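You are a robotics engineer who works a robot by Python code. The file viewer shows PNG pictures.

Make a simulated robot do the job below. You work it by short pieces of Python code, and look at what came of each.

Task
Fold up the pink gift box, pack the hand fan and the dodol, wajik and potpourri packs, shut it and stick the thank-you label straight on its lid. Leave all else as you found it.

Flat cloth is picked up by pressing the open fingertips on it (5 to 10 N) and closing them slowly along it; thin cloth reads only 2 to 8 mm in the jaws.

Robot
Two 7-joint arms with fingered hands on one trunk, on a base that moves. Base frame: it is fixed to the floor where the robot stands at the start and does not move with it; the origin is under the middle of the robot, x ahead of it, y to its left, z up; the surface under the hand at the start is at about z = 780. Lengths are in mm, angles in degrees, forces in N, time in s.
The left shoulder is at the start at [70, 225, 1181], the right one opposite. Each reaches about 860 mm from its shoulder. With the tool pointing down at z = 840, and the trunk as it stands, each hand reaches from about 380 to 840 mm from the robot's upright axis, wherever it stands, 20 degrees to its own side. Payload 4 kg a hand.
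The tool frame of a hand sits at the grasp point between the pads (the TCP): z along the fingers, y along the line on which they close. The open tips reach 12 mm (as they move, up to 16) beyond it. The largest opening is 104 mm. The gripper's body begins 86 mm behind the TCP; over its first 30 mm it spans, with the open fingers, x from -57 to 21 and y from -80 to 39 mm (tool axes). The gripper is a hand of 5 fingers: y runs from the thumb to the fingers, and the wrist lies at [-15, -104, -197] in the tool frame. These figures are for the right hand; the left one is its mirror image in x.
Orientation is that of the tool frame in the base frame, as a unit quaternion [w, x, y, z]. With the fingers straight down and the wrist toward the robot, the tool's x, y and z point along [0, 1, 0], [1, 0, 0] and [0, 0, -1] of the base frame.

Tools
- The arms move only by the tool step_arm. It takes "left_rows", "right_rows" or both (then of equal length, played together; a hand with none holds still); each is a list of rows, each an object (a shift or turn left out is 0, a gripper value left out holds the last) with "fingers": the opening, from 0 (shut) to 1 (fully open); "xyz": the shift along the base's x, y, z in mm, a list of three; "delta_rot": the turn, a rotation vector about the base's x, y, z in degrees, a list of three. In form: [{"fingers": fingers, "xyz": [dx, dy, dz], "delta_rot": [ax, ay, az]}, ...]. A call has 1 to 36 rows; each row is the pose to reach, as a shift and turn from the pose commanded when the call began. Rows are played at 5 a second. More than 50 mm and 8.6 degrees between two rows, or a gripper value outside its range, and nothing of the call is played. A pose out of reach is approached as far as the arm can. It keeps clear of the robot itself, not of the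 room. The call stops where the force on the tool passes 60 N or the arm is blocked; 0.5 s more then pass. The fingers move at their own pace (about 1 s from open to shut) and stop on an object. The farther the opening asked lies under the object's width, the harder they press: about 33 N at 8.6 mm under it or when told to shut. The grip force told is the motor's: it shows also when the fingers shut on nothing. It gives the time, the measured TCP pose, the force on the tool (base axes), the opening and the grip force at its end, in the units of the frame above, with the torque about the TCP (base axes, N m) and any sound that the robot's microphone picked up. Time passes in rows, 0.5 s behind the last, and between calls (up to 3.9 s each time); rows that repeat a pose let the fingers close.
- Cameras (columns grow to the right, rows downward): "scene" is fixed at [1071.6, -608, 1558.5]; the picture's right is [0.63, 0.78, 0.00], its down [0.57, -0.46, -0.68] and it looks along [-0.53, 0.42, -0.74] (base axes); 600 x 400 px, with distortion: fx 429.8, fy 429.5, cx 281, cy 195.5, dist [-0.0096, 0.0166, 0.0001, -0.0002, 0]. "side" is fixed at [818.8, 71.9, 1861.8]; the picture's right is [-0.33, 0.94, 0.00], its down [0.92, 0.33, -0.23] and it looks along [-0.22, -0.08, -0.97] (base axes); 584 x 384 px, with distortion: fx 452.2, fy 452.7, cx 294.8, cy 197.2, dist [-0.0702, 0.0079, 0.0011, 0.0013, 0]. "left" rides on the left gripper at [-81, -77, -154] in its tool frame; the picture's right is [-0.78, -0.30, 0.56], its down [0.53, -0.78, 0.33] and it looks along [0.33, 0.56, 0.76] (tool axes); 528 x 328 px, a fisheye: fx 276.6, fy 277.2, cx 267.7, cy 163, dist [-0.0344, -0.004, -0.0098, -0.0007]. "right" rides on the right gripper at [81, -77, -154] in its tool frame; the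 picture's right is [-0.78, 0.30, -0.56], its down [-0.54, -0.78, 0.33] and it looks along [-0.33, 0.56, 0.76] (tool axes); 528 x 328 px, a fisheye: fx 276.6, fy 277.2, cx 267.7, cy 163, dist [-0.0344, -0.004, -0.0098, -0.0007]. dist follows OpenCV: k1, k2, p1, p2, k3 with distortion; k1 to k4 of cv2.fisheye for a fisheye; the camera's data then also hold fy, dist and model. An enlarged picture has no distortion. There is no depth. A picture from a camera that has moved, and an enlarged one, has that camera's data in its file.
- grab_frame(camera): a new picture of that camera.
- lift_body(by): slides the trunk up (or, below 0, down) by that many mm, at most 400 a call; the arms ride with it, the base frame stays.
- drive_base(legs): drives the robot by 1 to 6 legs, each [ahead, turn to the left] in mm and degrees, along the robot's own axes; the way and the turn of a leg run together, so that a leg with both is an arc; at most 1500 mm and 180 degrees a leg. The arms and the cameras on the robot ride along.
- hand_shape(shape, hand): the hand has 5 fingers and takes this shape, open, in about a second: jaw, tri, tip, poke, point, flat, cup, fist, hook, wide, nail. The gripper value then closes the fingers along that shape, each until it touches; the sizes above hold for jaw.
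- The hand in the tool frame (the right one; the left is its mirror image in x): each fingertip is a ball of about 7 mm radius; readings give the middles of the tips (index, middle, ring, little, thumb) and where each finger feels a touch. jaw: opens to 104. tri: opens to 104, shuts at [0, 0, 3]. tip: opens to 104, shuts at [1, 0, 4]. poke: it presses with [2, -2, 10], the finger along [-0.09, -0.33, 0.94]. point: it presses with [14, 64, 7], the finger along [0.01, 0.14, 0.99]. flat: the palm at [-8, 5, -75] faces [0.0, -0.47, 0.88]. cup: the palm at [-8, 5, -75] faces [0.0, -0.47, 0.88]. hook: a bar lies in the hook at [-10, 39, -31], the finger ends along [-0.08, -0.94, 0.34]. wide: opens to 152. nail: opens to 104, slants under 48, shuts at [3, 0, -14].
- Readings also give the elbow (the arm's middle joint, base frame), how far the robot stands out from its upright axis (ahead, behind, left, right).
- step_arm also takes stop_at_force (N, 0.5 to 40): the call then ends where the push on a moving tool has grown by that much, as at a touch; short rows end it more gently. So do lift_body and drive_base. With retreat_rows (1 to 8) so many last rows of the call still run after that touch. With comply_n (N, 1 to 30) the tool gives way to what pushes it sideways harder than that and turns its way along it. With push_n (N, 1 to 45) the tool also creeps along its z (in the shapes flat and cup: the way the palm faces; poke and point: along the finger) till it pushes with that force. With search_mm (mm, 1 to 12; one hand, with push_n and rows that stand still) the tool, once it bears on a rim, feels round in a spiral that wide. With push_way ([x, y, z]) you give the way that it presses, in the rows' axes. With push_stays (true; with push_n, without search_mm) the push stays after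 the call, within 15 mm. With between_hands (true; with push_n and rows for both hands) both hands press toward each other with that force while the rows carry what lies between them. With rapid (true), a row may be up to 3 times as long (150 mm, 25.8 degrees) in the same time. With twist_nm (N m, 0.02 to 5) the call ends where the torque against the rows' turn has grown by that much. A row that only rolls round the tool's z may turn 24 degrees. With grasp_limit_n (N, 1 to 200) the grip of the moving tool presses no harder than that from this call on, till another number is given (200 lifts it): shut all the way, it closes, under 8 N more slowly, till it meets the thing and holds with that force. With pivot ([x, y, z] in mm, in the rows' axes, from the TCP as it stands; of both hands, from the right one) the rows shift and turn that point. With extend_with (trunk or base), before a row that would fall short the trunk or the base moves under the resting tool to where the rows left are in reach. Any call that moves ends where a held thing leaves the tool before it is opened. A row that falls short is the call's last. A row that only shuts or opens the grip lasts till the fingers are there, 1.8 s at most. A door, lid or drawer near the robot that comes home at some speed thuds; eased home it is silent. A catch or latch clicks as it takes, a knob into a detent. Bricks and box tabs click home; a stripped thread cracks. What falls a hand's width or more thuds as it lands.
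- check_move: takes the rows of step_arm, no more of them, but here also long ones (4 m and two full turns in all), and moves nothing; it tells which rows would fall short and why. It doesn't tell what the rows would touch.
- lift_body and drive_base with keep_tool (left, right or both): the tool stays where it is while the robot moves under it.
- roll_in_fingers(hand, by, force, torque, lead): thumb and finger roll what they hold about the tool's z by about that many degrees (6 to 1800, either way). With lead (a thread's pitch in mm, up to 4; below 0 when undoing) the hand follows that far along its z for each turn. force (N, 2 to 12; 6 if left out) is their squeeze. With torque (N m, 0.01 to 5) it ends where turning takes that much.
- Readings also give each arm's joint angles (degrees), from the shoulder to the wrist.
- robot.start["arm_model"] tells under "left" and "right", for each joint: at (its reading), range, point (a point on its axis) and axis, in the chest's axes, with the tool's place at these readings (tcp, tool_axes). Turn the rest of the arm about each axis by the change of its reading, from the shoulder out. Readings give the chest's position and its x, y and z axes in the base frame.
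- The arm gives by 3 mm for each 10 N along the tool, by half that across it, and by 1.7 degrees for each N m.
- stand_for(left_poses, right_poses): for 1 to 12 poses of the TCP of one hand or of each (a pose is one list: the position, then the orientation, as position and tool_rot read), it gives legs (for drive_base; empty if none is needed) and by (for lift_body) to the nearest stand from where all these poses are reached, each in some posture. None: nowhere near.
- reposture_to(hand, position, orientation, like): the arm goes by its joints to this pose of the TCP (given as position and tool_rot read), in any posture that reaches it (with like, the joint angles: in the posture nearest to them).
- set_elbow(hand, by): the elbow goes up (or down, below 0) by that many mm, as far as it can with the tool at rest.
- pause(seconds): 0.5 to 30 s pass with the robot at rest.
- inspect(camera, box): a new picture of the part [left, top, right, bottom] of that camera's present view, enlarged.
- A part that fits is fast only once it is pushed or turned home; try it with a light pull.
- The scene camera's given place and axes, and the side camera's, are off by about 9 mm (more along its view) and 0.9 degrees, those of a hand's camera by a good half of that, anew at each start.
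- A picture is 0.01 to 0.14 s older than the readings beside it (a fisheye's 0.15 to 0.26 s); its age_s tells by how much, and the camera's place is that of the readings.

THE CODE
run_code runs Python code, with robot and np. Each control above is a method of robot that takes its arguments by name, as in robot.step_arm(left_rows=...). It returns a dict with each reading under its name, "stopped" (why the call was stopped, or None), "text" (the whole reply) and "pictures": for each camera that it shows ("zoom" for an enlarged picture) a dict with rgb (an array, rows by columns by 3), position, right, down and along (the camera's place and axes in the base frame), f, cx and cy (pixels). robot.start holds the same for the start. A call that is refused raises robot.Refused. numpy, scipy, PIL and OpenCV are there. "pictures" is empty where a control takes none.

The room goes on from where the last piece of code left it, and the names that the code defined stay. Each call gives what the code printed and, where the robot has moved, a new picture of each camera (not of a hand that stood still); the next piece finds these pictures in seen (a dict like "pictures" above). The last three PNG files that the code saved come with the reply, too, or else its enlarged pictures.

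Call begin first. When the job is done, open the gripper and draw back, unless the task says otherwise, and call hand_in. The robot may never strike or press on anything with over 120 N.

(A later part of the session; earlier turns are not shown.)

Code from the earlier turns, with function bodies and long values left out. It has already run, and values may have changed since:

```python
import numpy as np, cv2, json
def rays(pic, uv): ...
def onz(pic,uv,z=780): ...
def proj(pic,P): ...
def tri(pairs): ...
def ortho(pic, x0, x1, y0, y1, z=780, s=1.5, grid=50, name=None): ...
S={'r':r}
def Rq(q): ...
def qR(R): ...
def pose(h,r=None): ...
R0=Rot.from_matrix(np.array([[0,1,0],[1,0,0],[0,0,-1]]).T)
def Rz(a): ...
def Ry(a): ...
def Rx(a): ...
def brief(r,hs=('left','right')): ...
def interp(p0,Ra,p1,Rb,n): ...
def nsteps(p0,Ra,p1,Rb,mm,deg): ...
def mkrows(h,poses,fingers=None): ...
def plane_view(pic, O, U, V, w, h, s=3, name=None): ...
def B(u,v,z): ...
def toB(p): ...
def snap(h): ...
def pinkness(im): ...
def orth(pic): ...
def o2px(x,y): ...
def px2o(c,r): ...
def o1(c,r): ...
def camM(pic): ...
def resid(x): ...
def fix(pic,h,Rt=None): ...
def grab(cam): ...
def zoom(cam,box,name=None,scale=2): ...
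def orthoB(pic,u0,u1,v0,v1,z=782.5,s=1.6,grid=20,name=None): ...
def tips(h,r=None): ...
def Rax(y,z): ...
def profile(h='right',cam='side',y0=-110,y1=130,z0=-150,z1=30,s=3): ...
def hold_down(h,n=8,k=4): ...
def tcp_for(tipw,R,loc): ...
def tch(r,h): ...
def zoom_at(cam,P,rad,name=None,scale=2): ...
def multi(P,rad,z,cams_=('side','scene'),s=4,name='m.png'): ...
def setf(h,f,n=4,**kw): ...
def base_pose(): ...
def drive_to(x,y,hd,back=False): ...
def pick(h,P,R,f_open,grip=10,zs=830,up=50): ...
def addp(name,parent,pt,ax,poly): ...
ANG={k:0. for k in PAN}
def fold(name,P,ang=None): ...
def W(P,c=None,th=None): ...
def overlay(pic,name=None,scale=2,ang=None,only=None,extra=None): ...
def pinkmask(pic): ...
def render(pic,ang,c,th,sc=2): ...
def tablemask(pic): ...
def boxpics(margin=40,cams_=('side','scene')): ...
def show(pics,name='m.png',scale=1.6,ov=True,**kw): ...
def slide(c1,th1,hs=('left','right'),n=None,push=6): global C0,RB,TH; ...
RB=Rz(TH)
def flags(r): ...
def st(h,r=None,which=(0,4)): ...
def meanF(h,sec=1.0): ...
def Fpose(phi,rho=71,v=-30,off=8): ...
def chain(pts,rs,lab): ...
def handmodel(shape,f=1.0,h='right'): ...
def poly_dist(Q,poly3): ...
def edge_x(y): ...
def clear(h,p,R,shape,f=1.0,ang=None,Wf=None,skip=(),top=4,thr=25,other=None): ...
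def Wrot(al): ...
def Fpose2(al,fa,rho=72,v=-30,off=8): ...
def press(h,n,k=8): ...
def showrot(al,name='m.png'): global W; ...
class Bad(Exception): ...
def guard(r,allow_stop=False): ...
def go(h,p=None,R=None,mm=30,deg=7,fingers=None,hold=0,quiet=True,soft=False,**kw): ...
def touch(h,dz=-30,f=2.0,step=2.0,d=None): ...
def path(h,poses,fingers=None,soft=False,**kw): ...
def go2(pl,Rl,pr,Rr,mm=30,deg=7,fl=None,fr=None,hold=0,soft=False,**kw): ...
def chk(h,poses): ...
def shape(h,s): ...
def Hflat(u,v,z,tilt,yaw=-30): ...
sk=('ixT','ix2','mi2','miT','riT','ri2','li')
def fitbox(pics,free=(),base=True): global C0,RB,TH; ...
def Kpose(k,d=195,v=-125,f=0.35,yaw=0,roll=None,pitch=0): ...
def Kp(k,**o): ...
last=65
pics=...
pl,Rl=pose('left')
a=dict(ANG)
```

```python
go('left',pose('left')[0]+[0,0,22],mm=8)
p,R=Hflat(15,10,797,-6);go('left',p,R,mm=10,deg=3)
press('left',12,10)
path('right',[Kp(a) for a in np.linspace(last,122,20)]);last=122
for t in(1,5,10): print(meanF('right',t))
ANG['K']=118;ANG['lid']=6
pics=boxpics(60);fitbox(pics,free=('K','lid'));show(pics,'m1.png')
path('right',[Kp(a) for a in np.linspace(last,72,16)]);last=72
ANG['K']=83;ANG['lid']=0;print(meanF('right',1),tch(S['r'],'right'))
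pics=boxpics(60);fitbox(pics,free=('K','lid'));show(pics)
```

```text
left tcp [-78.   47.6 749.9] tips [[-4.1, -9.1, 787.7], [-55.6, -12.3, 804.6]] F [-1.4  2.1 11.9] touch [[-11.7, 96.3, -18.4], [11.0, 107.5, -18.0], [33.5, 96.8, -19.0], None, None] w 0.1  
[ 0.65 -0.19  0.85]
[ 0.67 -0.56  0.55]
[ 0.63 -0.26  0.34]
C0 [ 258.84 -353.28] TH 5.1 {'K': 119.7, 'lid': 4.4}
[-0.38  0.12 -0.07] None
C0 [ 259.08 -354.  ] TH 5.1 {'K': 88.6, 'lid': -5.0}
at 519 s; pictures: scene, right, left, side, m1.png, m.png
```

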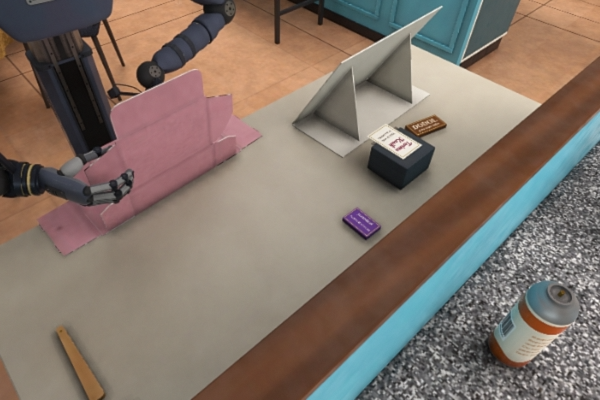

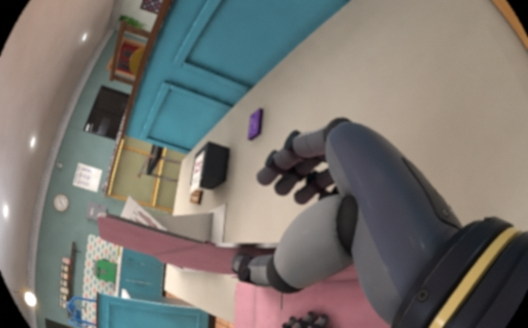

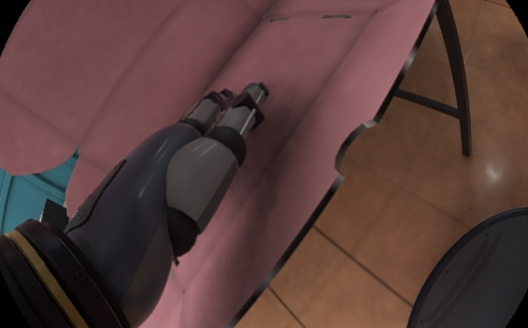

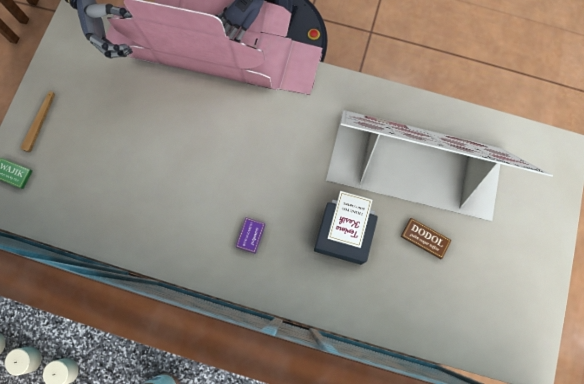

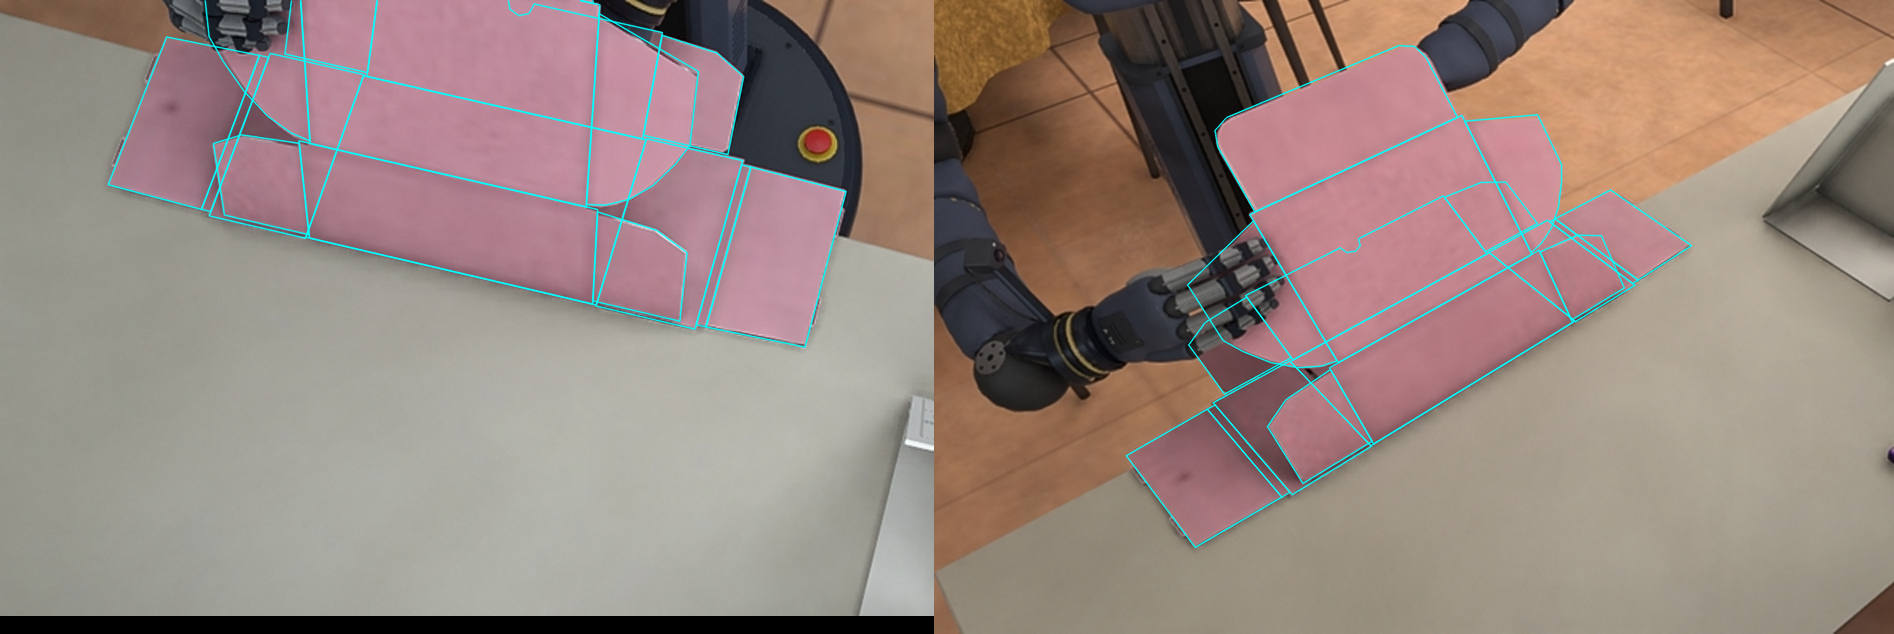

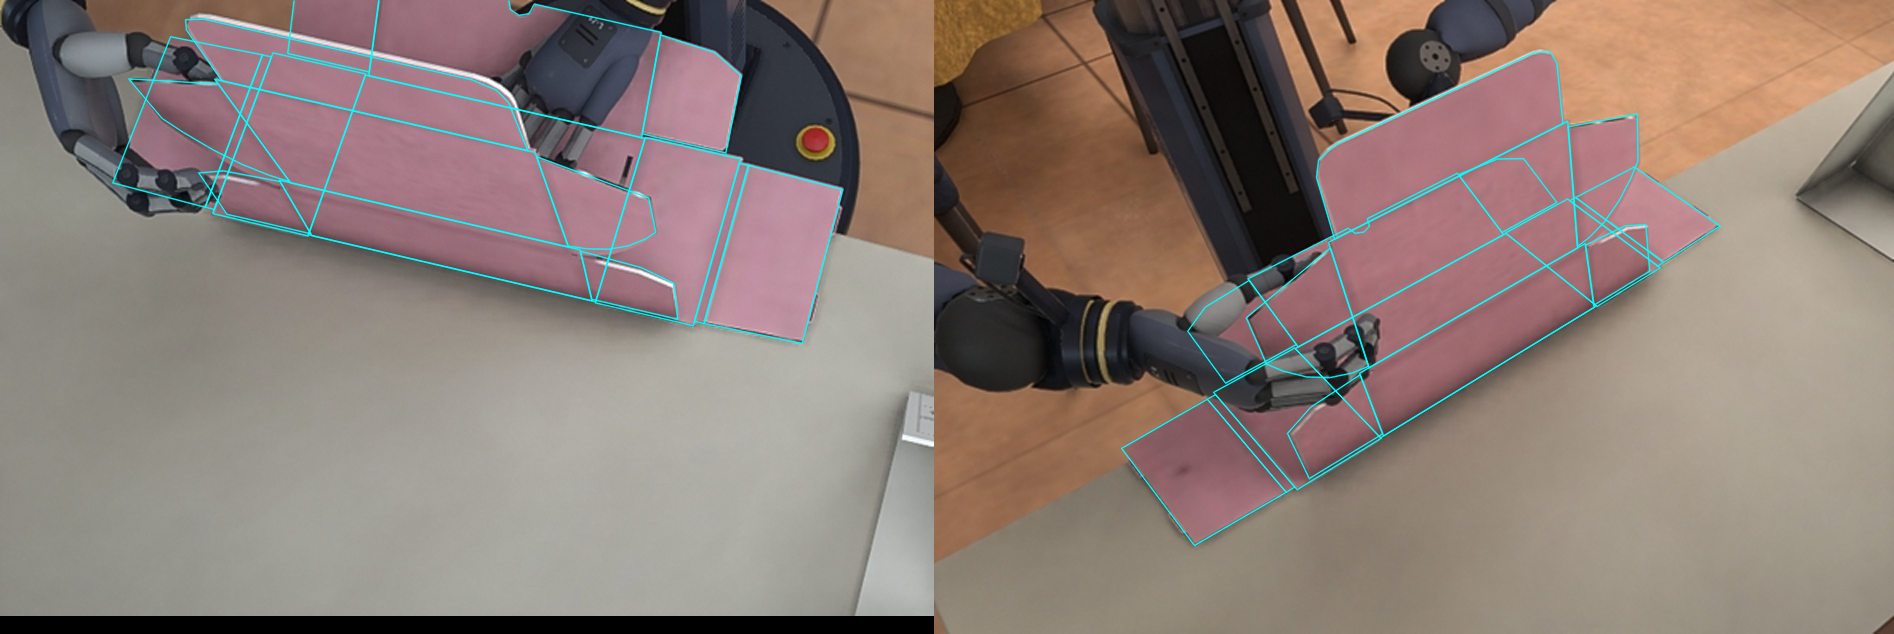

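```python
path('right',[Kp(a) for a in np.linspace(last,80,4)]);last=80
p,R=pose('right');go('right',p+RB.apply([0,-110,0]),mm=15,stop_at_force=3)
robot.pause(seconds=3)
pics=boxpics(60);fitbox(pics,free=('K','lid','tuck'));show(pics)
```

```text
C0 [ 258.84 -354.  ] TH 5.1 {'K': 88.6, 'lid': -5.0, 'tuck': 0.0}
at 528 s; pictures: scene, right, side, m.png
```

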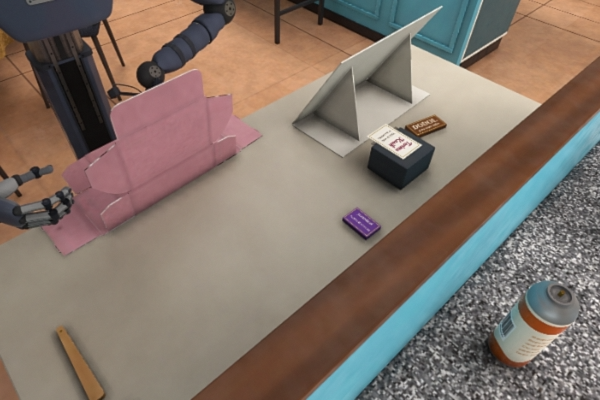

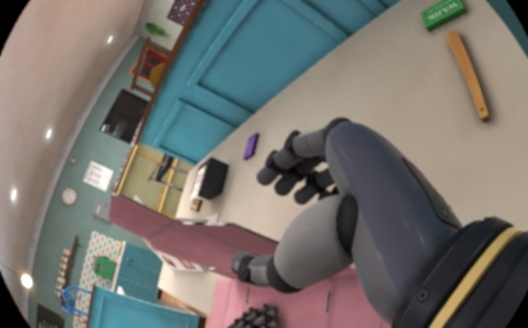

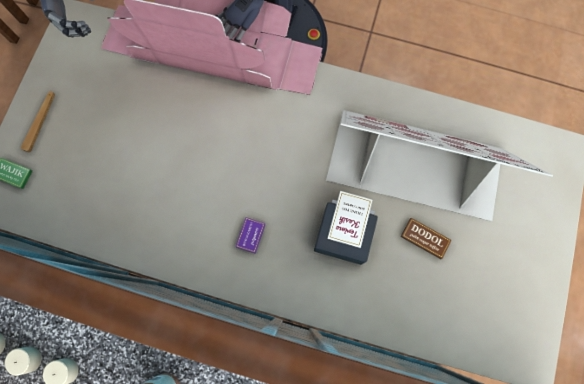

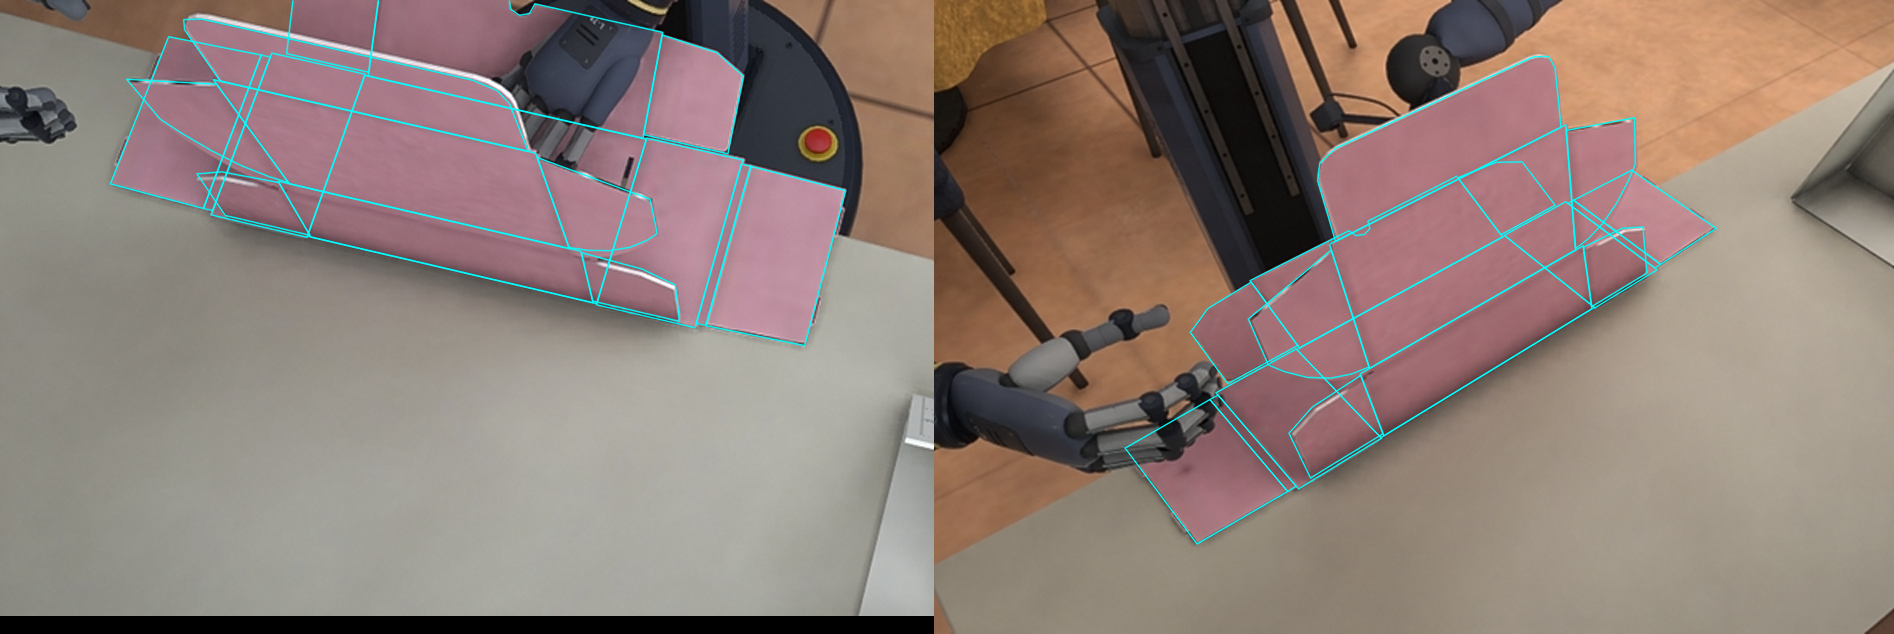

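```python
p,R=Kp(80);go('right',p,R,mm=15,stop_at_force=3)
path('right',[Kp(a) for a in np.linspace(80,126,16)])
print(meanF('right',12))
path('right',[Kp(a) for a in np.linspace(126,83,14)])
p,R=pose('right');go('right',p+RB.apply([0,-110,0]),mm=15,stop_at_force=3)
robot.pause(seconds=2)
ANG['lid']=-1;ANG['K']=88
pics=boxpics(60);fitbox(pics,free=('K',));show(pics)
```

```text
[ 0.63 -0.08  0.35]
C0 [ 258.84 -353.52] TH 5.1 {'K': 97.1}
at 559 s; pictures: scene, right, side, m.png
```

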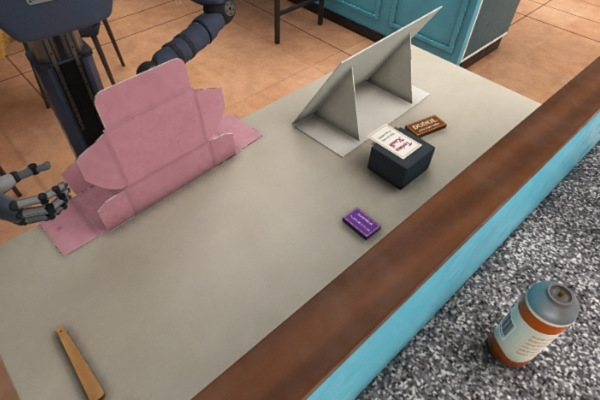

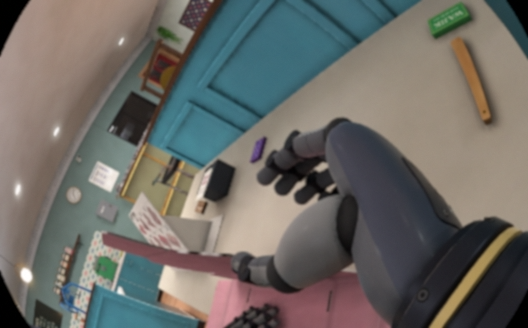

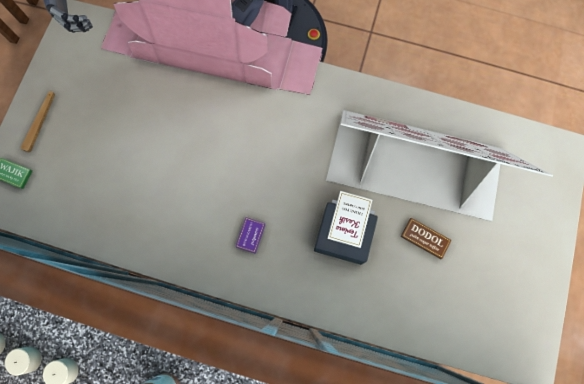

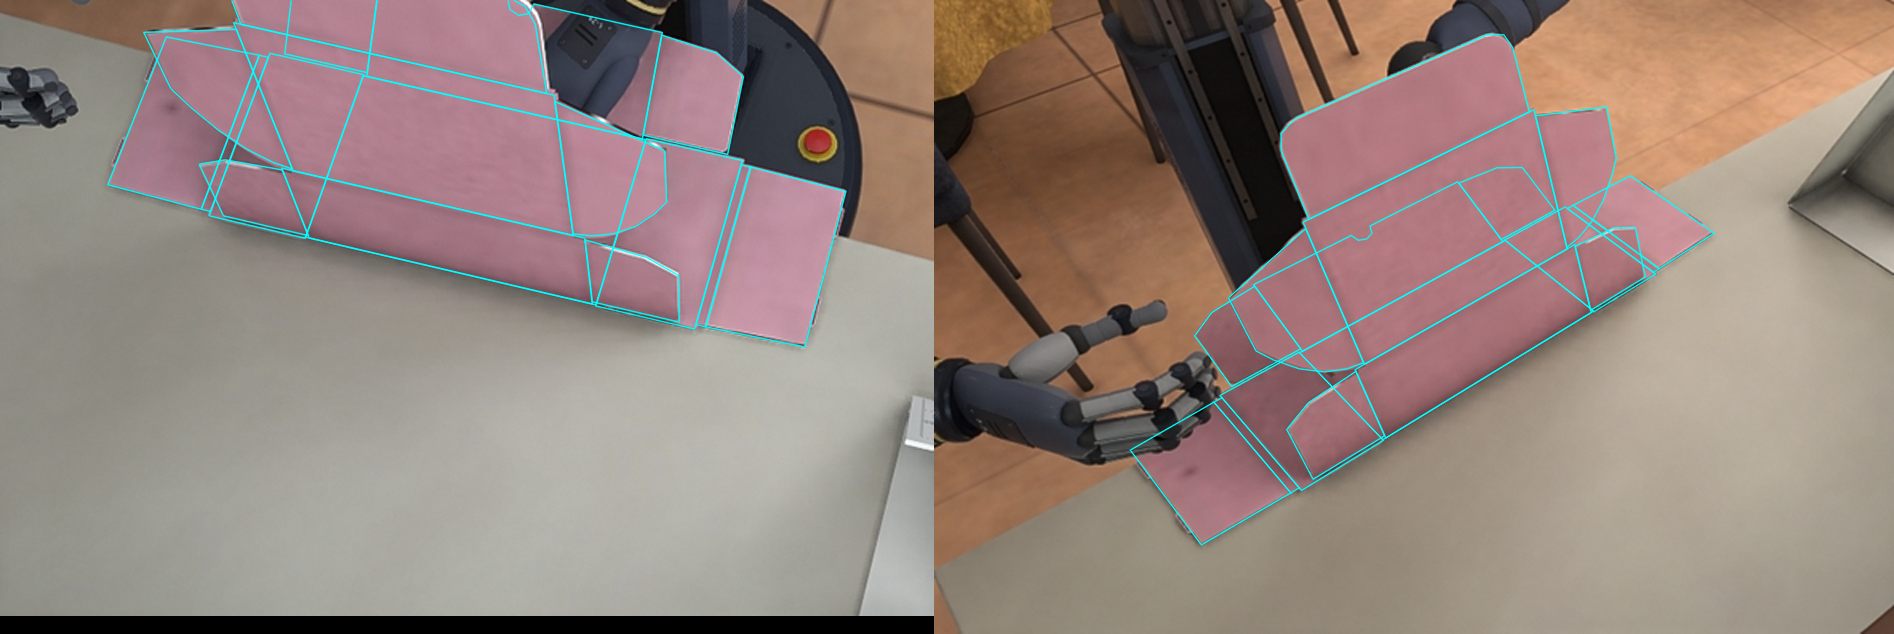

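```python
p,R=Kp(90,v=-232) if False else (Kp(90)[0]+RB.apply([0,-110,0]),Kp(90)[1]);go('right',p,R,mm=15)
p,R=Kp(90);go('right',p,R,mm=15,stop_at_force=3)
def backK(kh,hold):
    path('right',[Kp(a) for a in np.linspace(90,kh,12)])
    print(meanF('right',hold),tch(S['r'],'right'))
    path('right',[Kp(a) for a in np.linspace(kh,82,8)])
    robot.pause(seconds=1.5)
    pics=boxpics(60);fitbox(pics,free=('K',),base=False);return pics
pics=backK(58,2);show(pics)
```

```text
[-0.18  0.1  -0.12] None
C0 [ 258.84 -353.52] TH 5.1 {'K': 84.2}
at 573 s; pictures: scene, right, side, m.png
```

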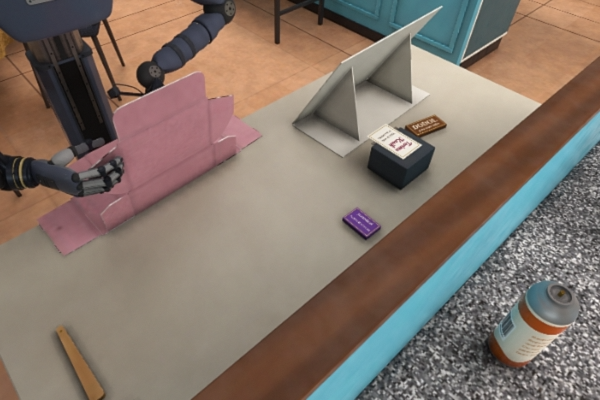

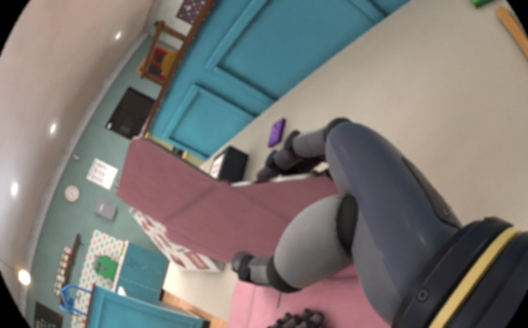

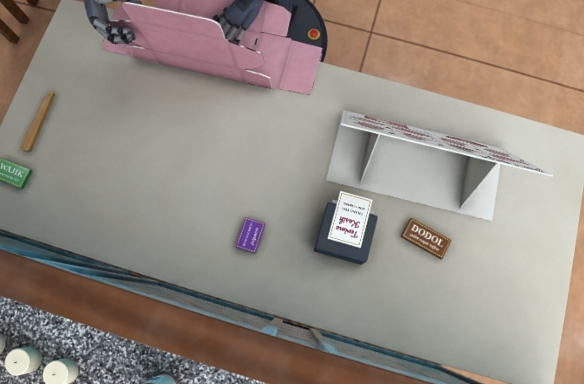

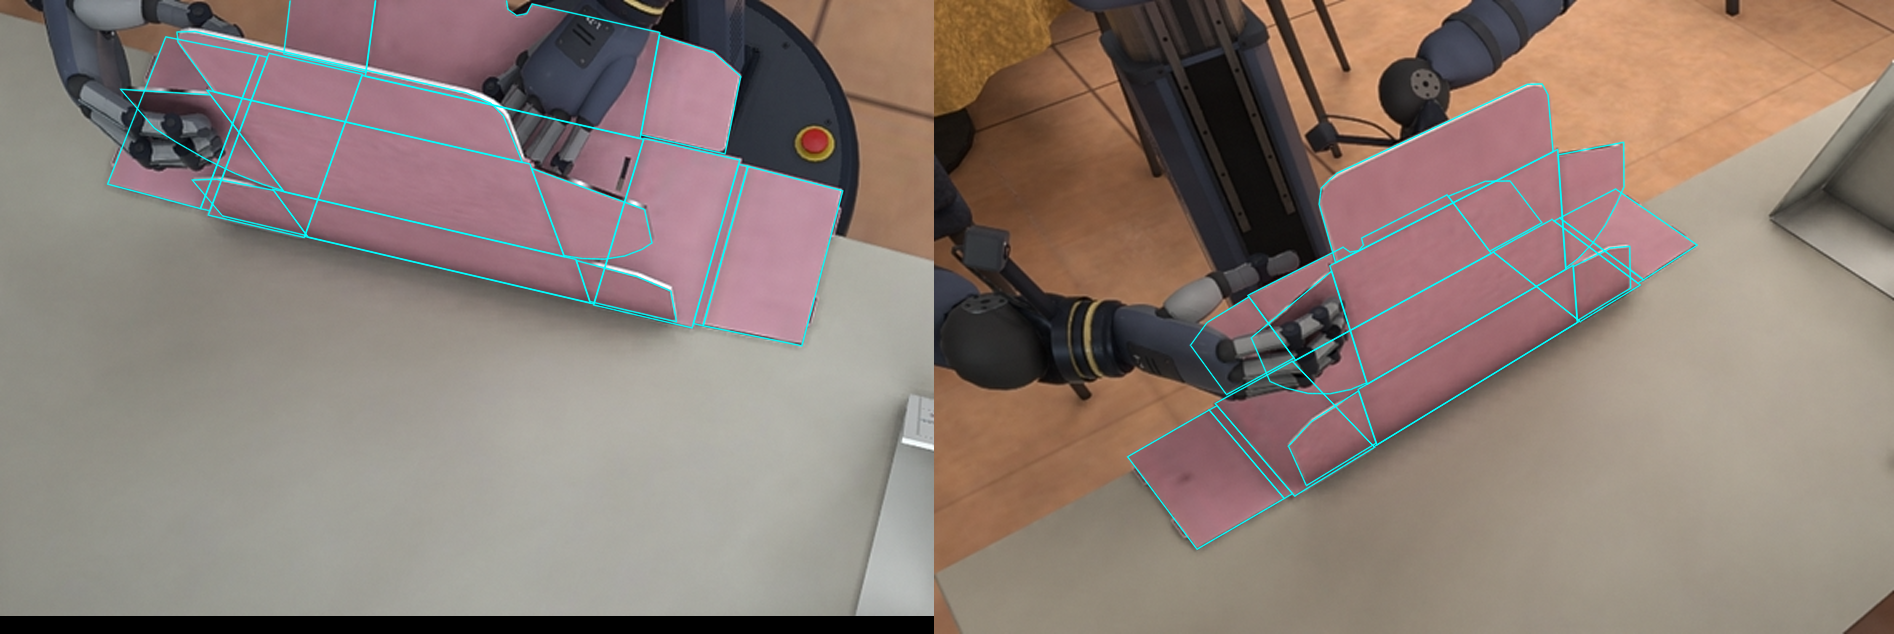

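```python
path('right',[Kp(a) for a in np.linspace(82,89,5)]);print(meanF('right',1))
pics=boxpics(60);fitbox(pics,free=('K',),base=False)
path('right',[Kp(a) for a in np.linspace(89,80,4)])
p,R=pose('right');go('right',p+RB.apply([0,-110,0]),mm=15,stop_at_force=3)
robot.pause(seconds=2)
pics=boxpics(60);fitbox(pics,free=('K',),base=False);show(pics)
```

```text
[ 0.39 -0.33  0.15]
C0 [ 258.84 -353.52] TH 5.1 {'K': 90.6}
C0 [ 258.84 -353.52] TH 5.1 {'K': 90.6}
at 583 s; pictures: scene, right, side, m.png
```

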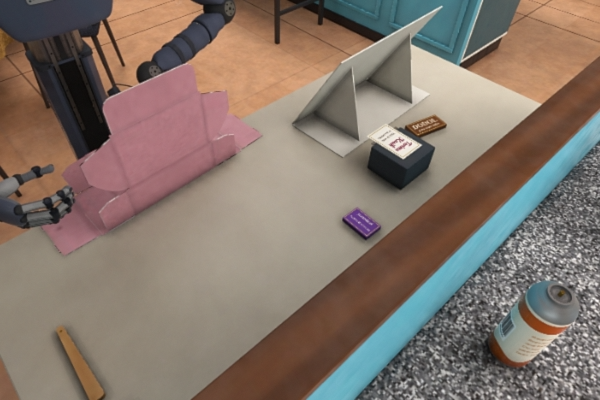

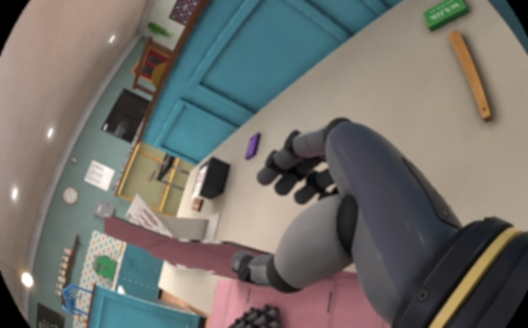

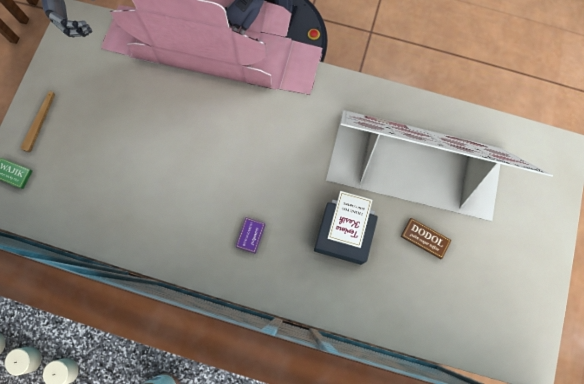

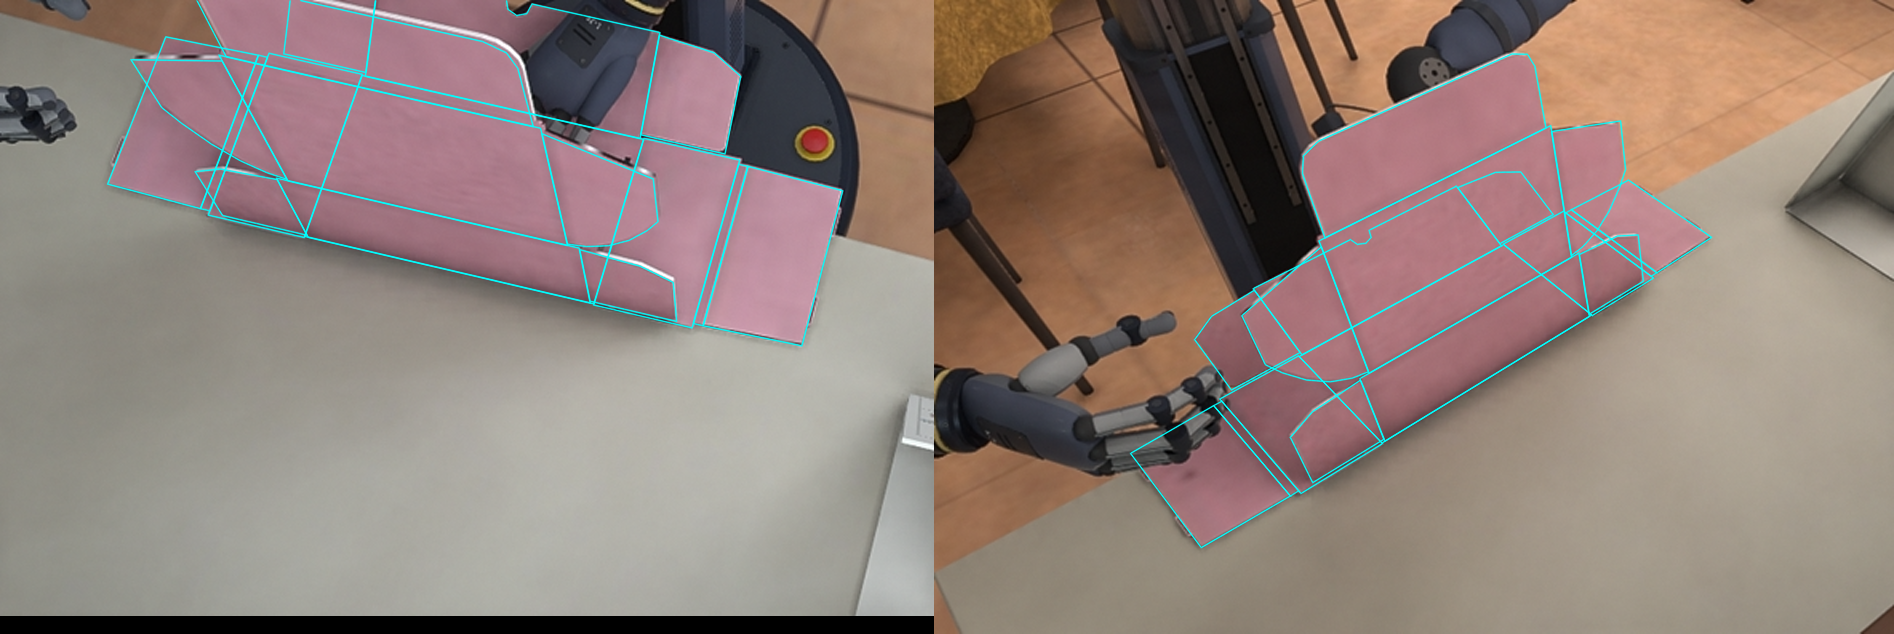

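```python
go('left',pose('left')[0]+RB.apply([-10,10,60]),mm=12)
go('left',B(-60,150,900),RB*Rz(-50)*R0)
go('right',B(20,-290,980),RB*Rz(50)*R0)
r=robot.drive_base(legs=[[-160,0]]);S['r']=r;print(base_pose())
shape('left','jaw');shape('right','nail');setf('right',0.44,7);setf('left',0.7,5)
th=np.array(S['r']['right_fingertips'][4]);print(th)
pics=boxpics(60);fitbox(pics,free=('K','F'));show(pics)
RLh=RB*Rz(-88)*R0;pLh=B(0,68,792)
def Fpose(phi,rho=70,v=-35,off=8):
    a=np.radians(phi);tilt=-30*max(0,1-phi/70)+(-12*(phi-90)/35 if phi>90 else 0)
    R=RB*Ry(tilt)*R0
    return tcp_for(B(-77-rho*np.cos(a)-off*np.sin(a),v,782+rho*np.sin(a)-off*np.cos(a)),R,th),R
for phi in(30,60,90,110,125):
    a=dict(ANG);a['F']=phi;p,R=Fpose(phi)
    print(phi,clear('left',pLh,RLh,'jaw',.7,a,skip=sk+('thT','th2'),thr=30,other=('right',p,R,'nail',.44)),clear('right',p,R,'nail',.44,a,skip=('thT',)))
print(chk('left',[(pLh+[0,0,130],RLh),(pLh,RLh)]),chk('right',[Fpose(25,rho=100),Fpose(30),Fpose(90),Fpose(125)]))
```

```text
(array([-284.1, -388.9]), np.float64(-0.011459155749827723))
[  1.5 -29.6 -14.9]
C0 [ 251.64 -350.72] TH 5.1 {'K': 90.6, 'F': 36.4}
30 [(19, 'lid', 'palm1'), (20, 'base', 'mi1'), (23, 'dL', 'wristT'), (23, 'table', 'mi1')] [(4, 'F', 'th2')]
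60 [(19, 'lid', 'palm1'), (20, 'base', 'mi1'), (23, 'dL', 'wristT'), (23, 'table', 'mi1')] [(6, 'F', 'th2')]
90 [(19, 'lid', 'palm1'), (20, 'base', 'mi1'), (23, 'dL', 'wristT'), (23, 'table', 'mi1')] [(7, 'F', 'th2')]
110 [(19, 'lid', 'palm1'), (20, 'base', 'mi1'), (23, 'F', 'th0'), (23, 'dL', 'wristT')] [(7, 'F', 'th2')]
125 [(8, 'F', 'th0'), (13, 'eFL', 'th0'), (19, 'lid', 'palm1'), (20, 'base', 'mi1')] [(6, 'F', 'th2')]
every row is in reach every row is in reach
at 598 s; pictures: scene, right, left, side, m.png
```

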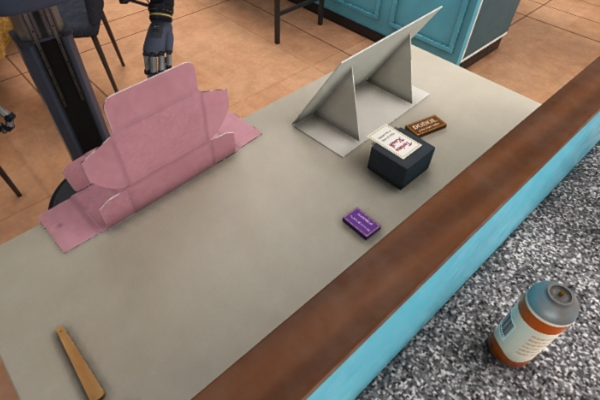

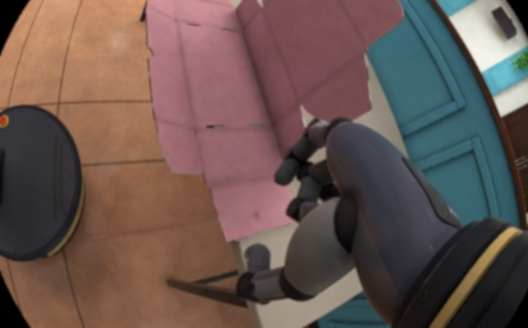

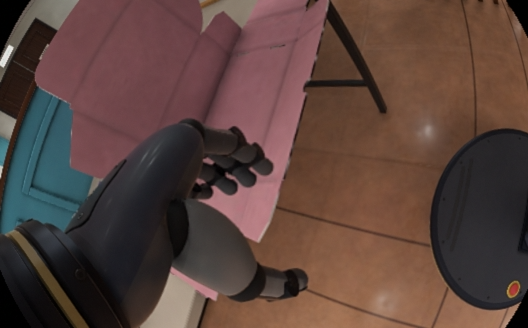

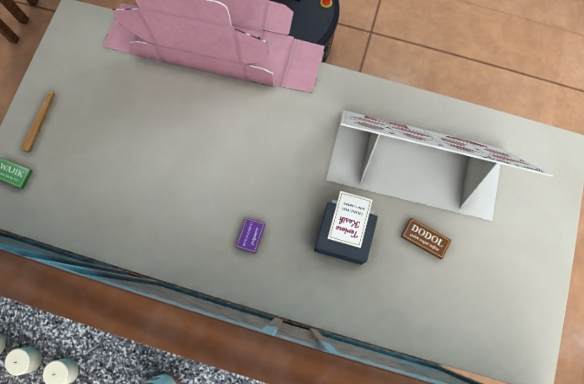

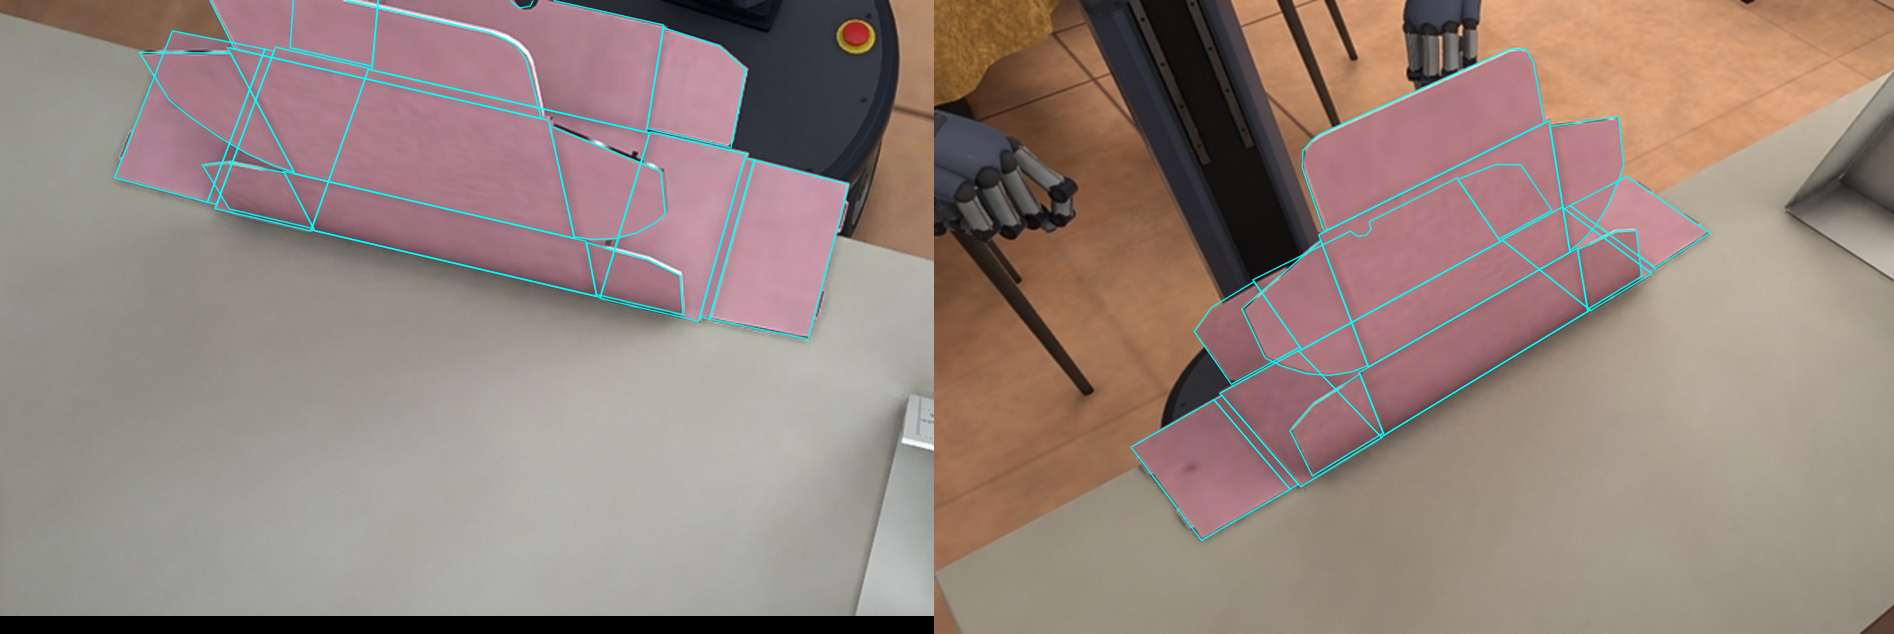

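```python
go('left',pLh+RB.apply([-15,0,120]),RLh)
go('left',pLh+[0,0,9],RLh,mm=15,stop_at_force=3)
press('left',22,10)
p,R=Fpose(22,rho=100);go('right',p+RB.apply([-10,-80,130]),R);go('right',p+[0,0,40],R);go('right',p,R,mm=12,stop_at_force=2)
pics=boxpics(40)+[grab('right'),grab('left')];fitbox(pics,free=('F',))
p,R=Fpose(ANG['F']-7);go('right',p,R,mm=5,stop_at_force=2);st('right')
last=ANG['F']-7
for phi in(60,90):
    path('right',[Fpose(a) for a in np.linspace(last,phi,7)]);last=phi
    print(phi,meanF('right',.5));st('right')
ANG['F']=85
pics=boxpics(40)+[grab('right'),grab('left')];fitbox(pics,free=('F',));show(pics[:2],'m1.png');show(pics[2:])
```

```text
left tcp [  2.8  68.5 795. ] tips [[-2.1, 23.8, 790.6], [1.5, 112.9, 791.5]] F [-2.8  4.2 21. ] touch [None, [8.8, 43.0, 12.1], None, None, [-3.7, -48.8, 11.8]] w 71.6  
C0 [ 251.16 -350.96] TH 5.1 {'F': 26.4}
right tcp [-111.5  -35.2  795.3] tips [[-88.7, -34.5, 819.1], [-144.5, -33.5, 798.1]] F [ 0.8  0.  -0.4] touch None w 45.0  
60 [-2.12 -0.46 -2.49]
right tcp [-90.7 -36.6 825.4] tips [[-61.9, -35.8, 841.3], [-123.2, -35.6, 837.6]] F [-2.2 -0.3 -3.3] touch [None, None, None, None, [1.3, -26.8, -18.0]] w 46.4  
90 [-3.5   0.18 -1.78]
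right tcp [-53.9 -38.1 836.8] tips [[-23.9, -37.2, 850.4], [-85.4, -37.0, 851.3]] F [-3.6 -0.2 -1.7] touch [None, None, None, None, [0.5, -25.1, -15.7]] w 45.8  
C0 [ 251.64 -350.96] TH 5.2 {'F': 88.5}
at 624 s; pictures: scene, right, left, side, m1.png, m.png
```

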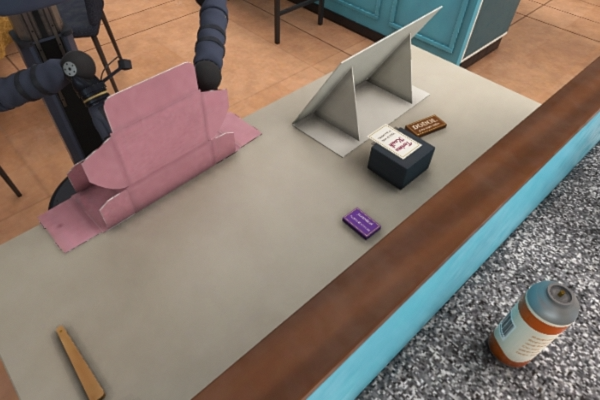

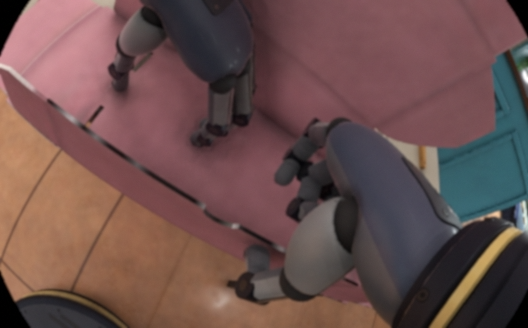

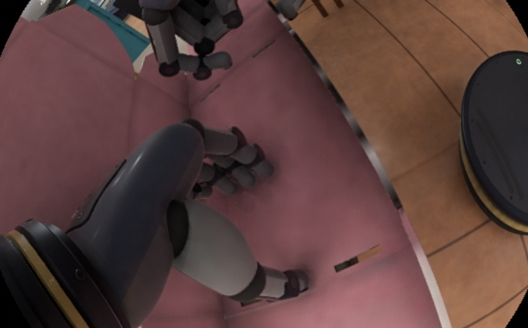

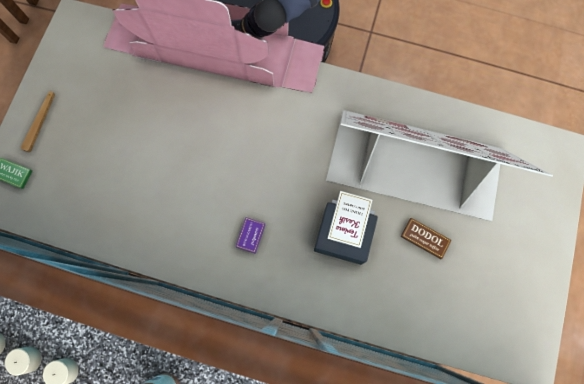

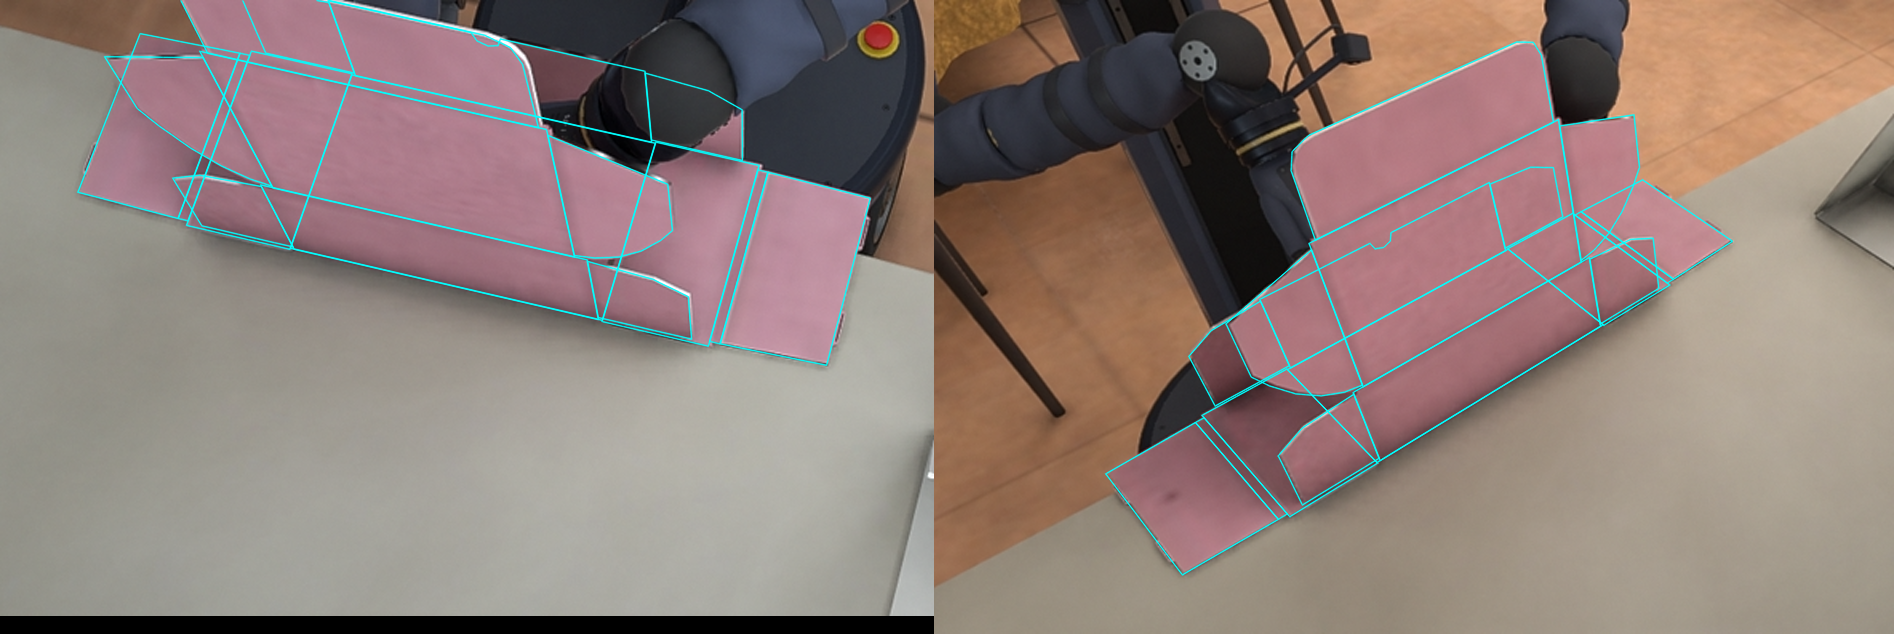

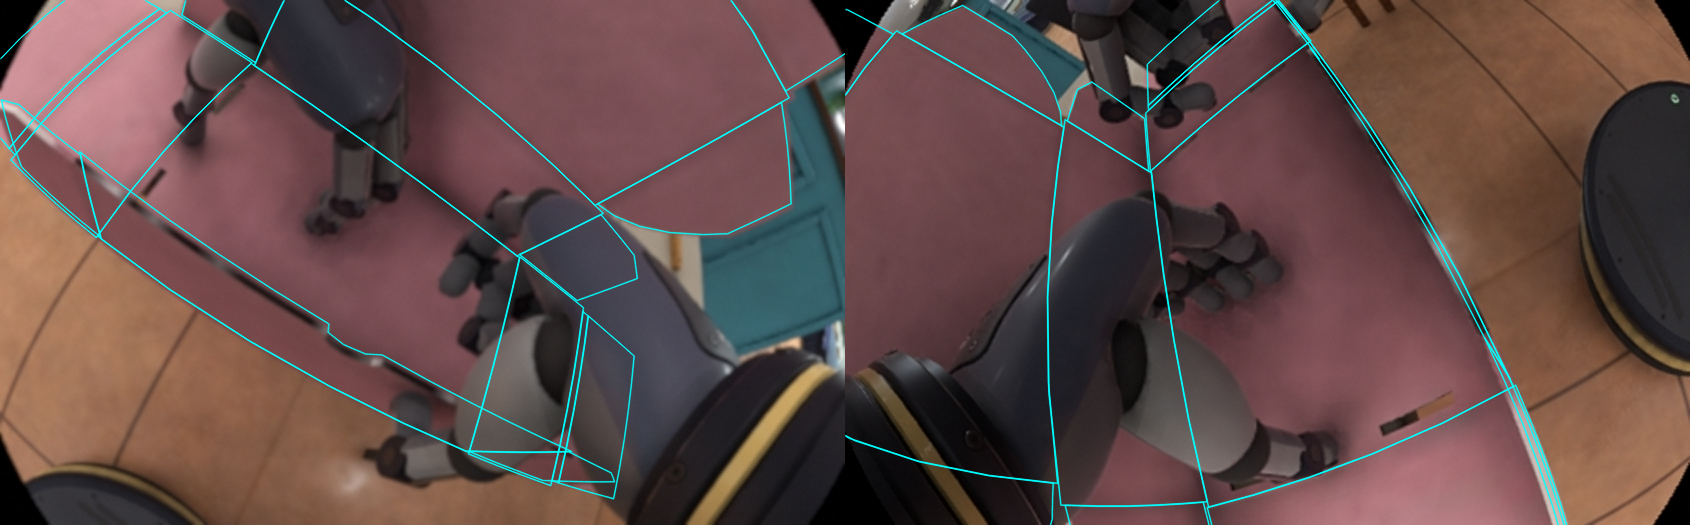

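```python
path('right',[Fpose(a) for a in np.linspace(90,123,9)])
print(meanF('right',1));st('right');ANG['F']=120
pics=boxpics(40)+[grab('right'),grab('left')];fitbox(pics,free=('F',));show(pics[2:],'m1.png')
print(meanF('right',10))
path('right',[Fpose(a) for a in np.linspace(123,78,12)]);print(meanF('right',1),tch(S['r'],'right'))
ANG['F']=88
pics=boxpics(40)+[grab('right'),grab('left')];fitbox(pics,free=('F',));show(pics[2:])
```

```text
[-4.09 -0.2   0.35]
right tcp [-14.9 -34.4 837. ] tips [[11.9, -33.6, 856.1], [-48.7, -33.2, 845.1]] F [-3.6 -0.1  1.6] touch [None, None, None, None, [-2.0, -26.3, -6.0]] w 45.9  
C0 [ 251.4  -350.96] TH 5.2 {'F': 124.2}
[-2.18  0.63  1.29]
[ 0.31 -0.08  0.28] [None, None, [-25.7, -4.7, -30.6], None, None]
C0 [ 251.64 -350.96] TH 5.2 {'F': 89.9}
at 641 s; pictures: scene, right, side, m1.png, m.png
```

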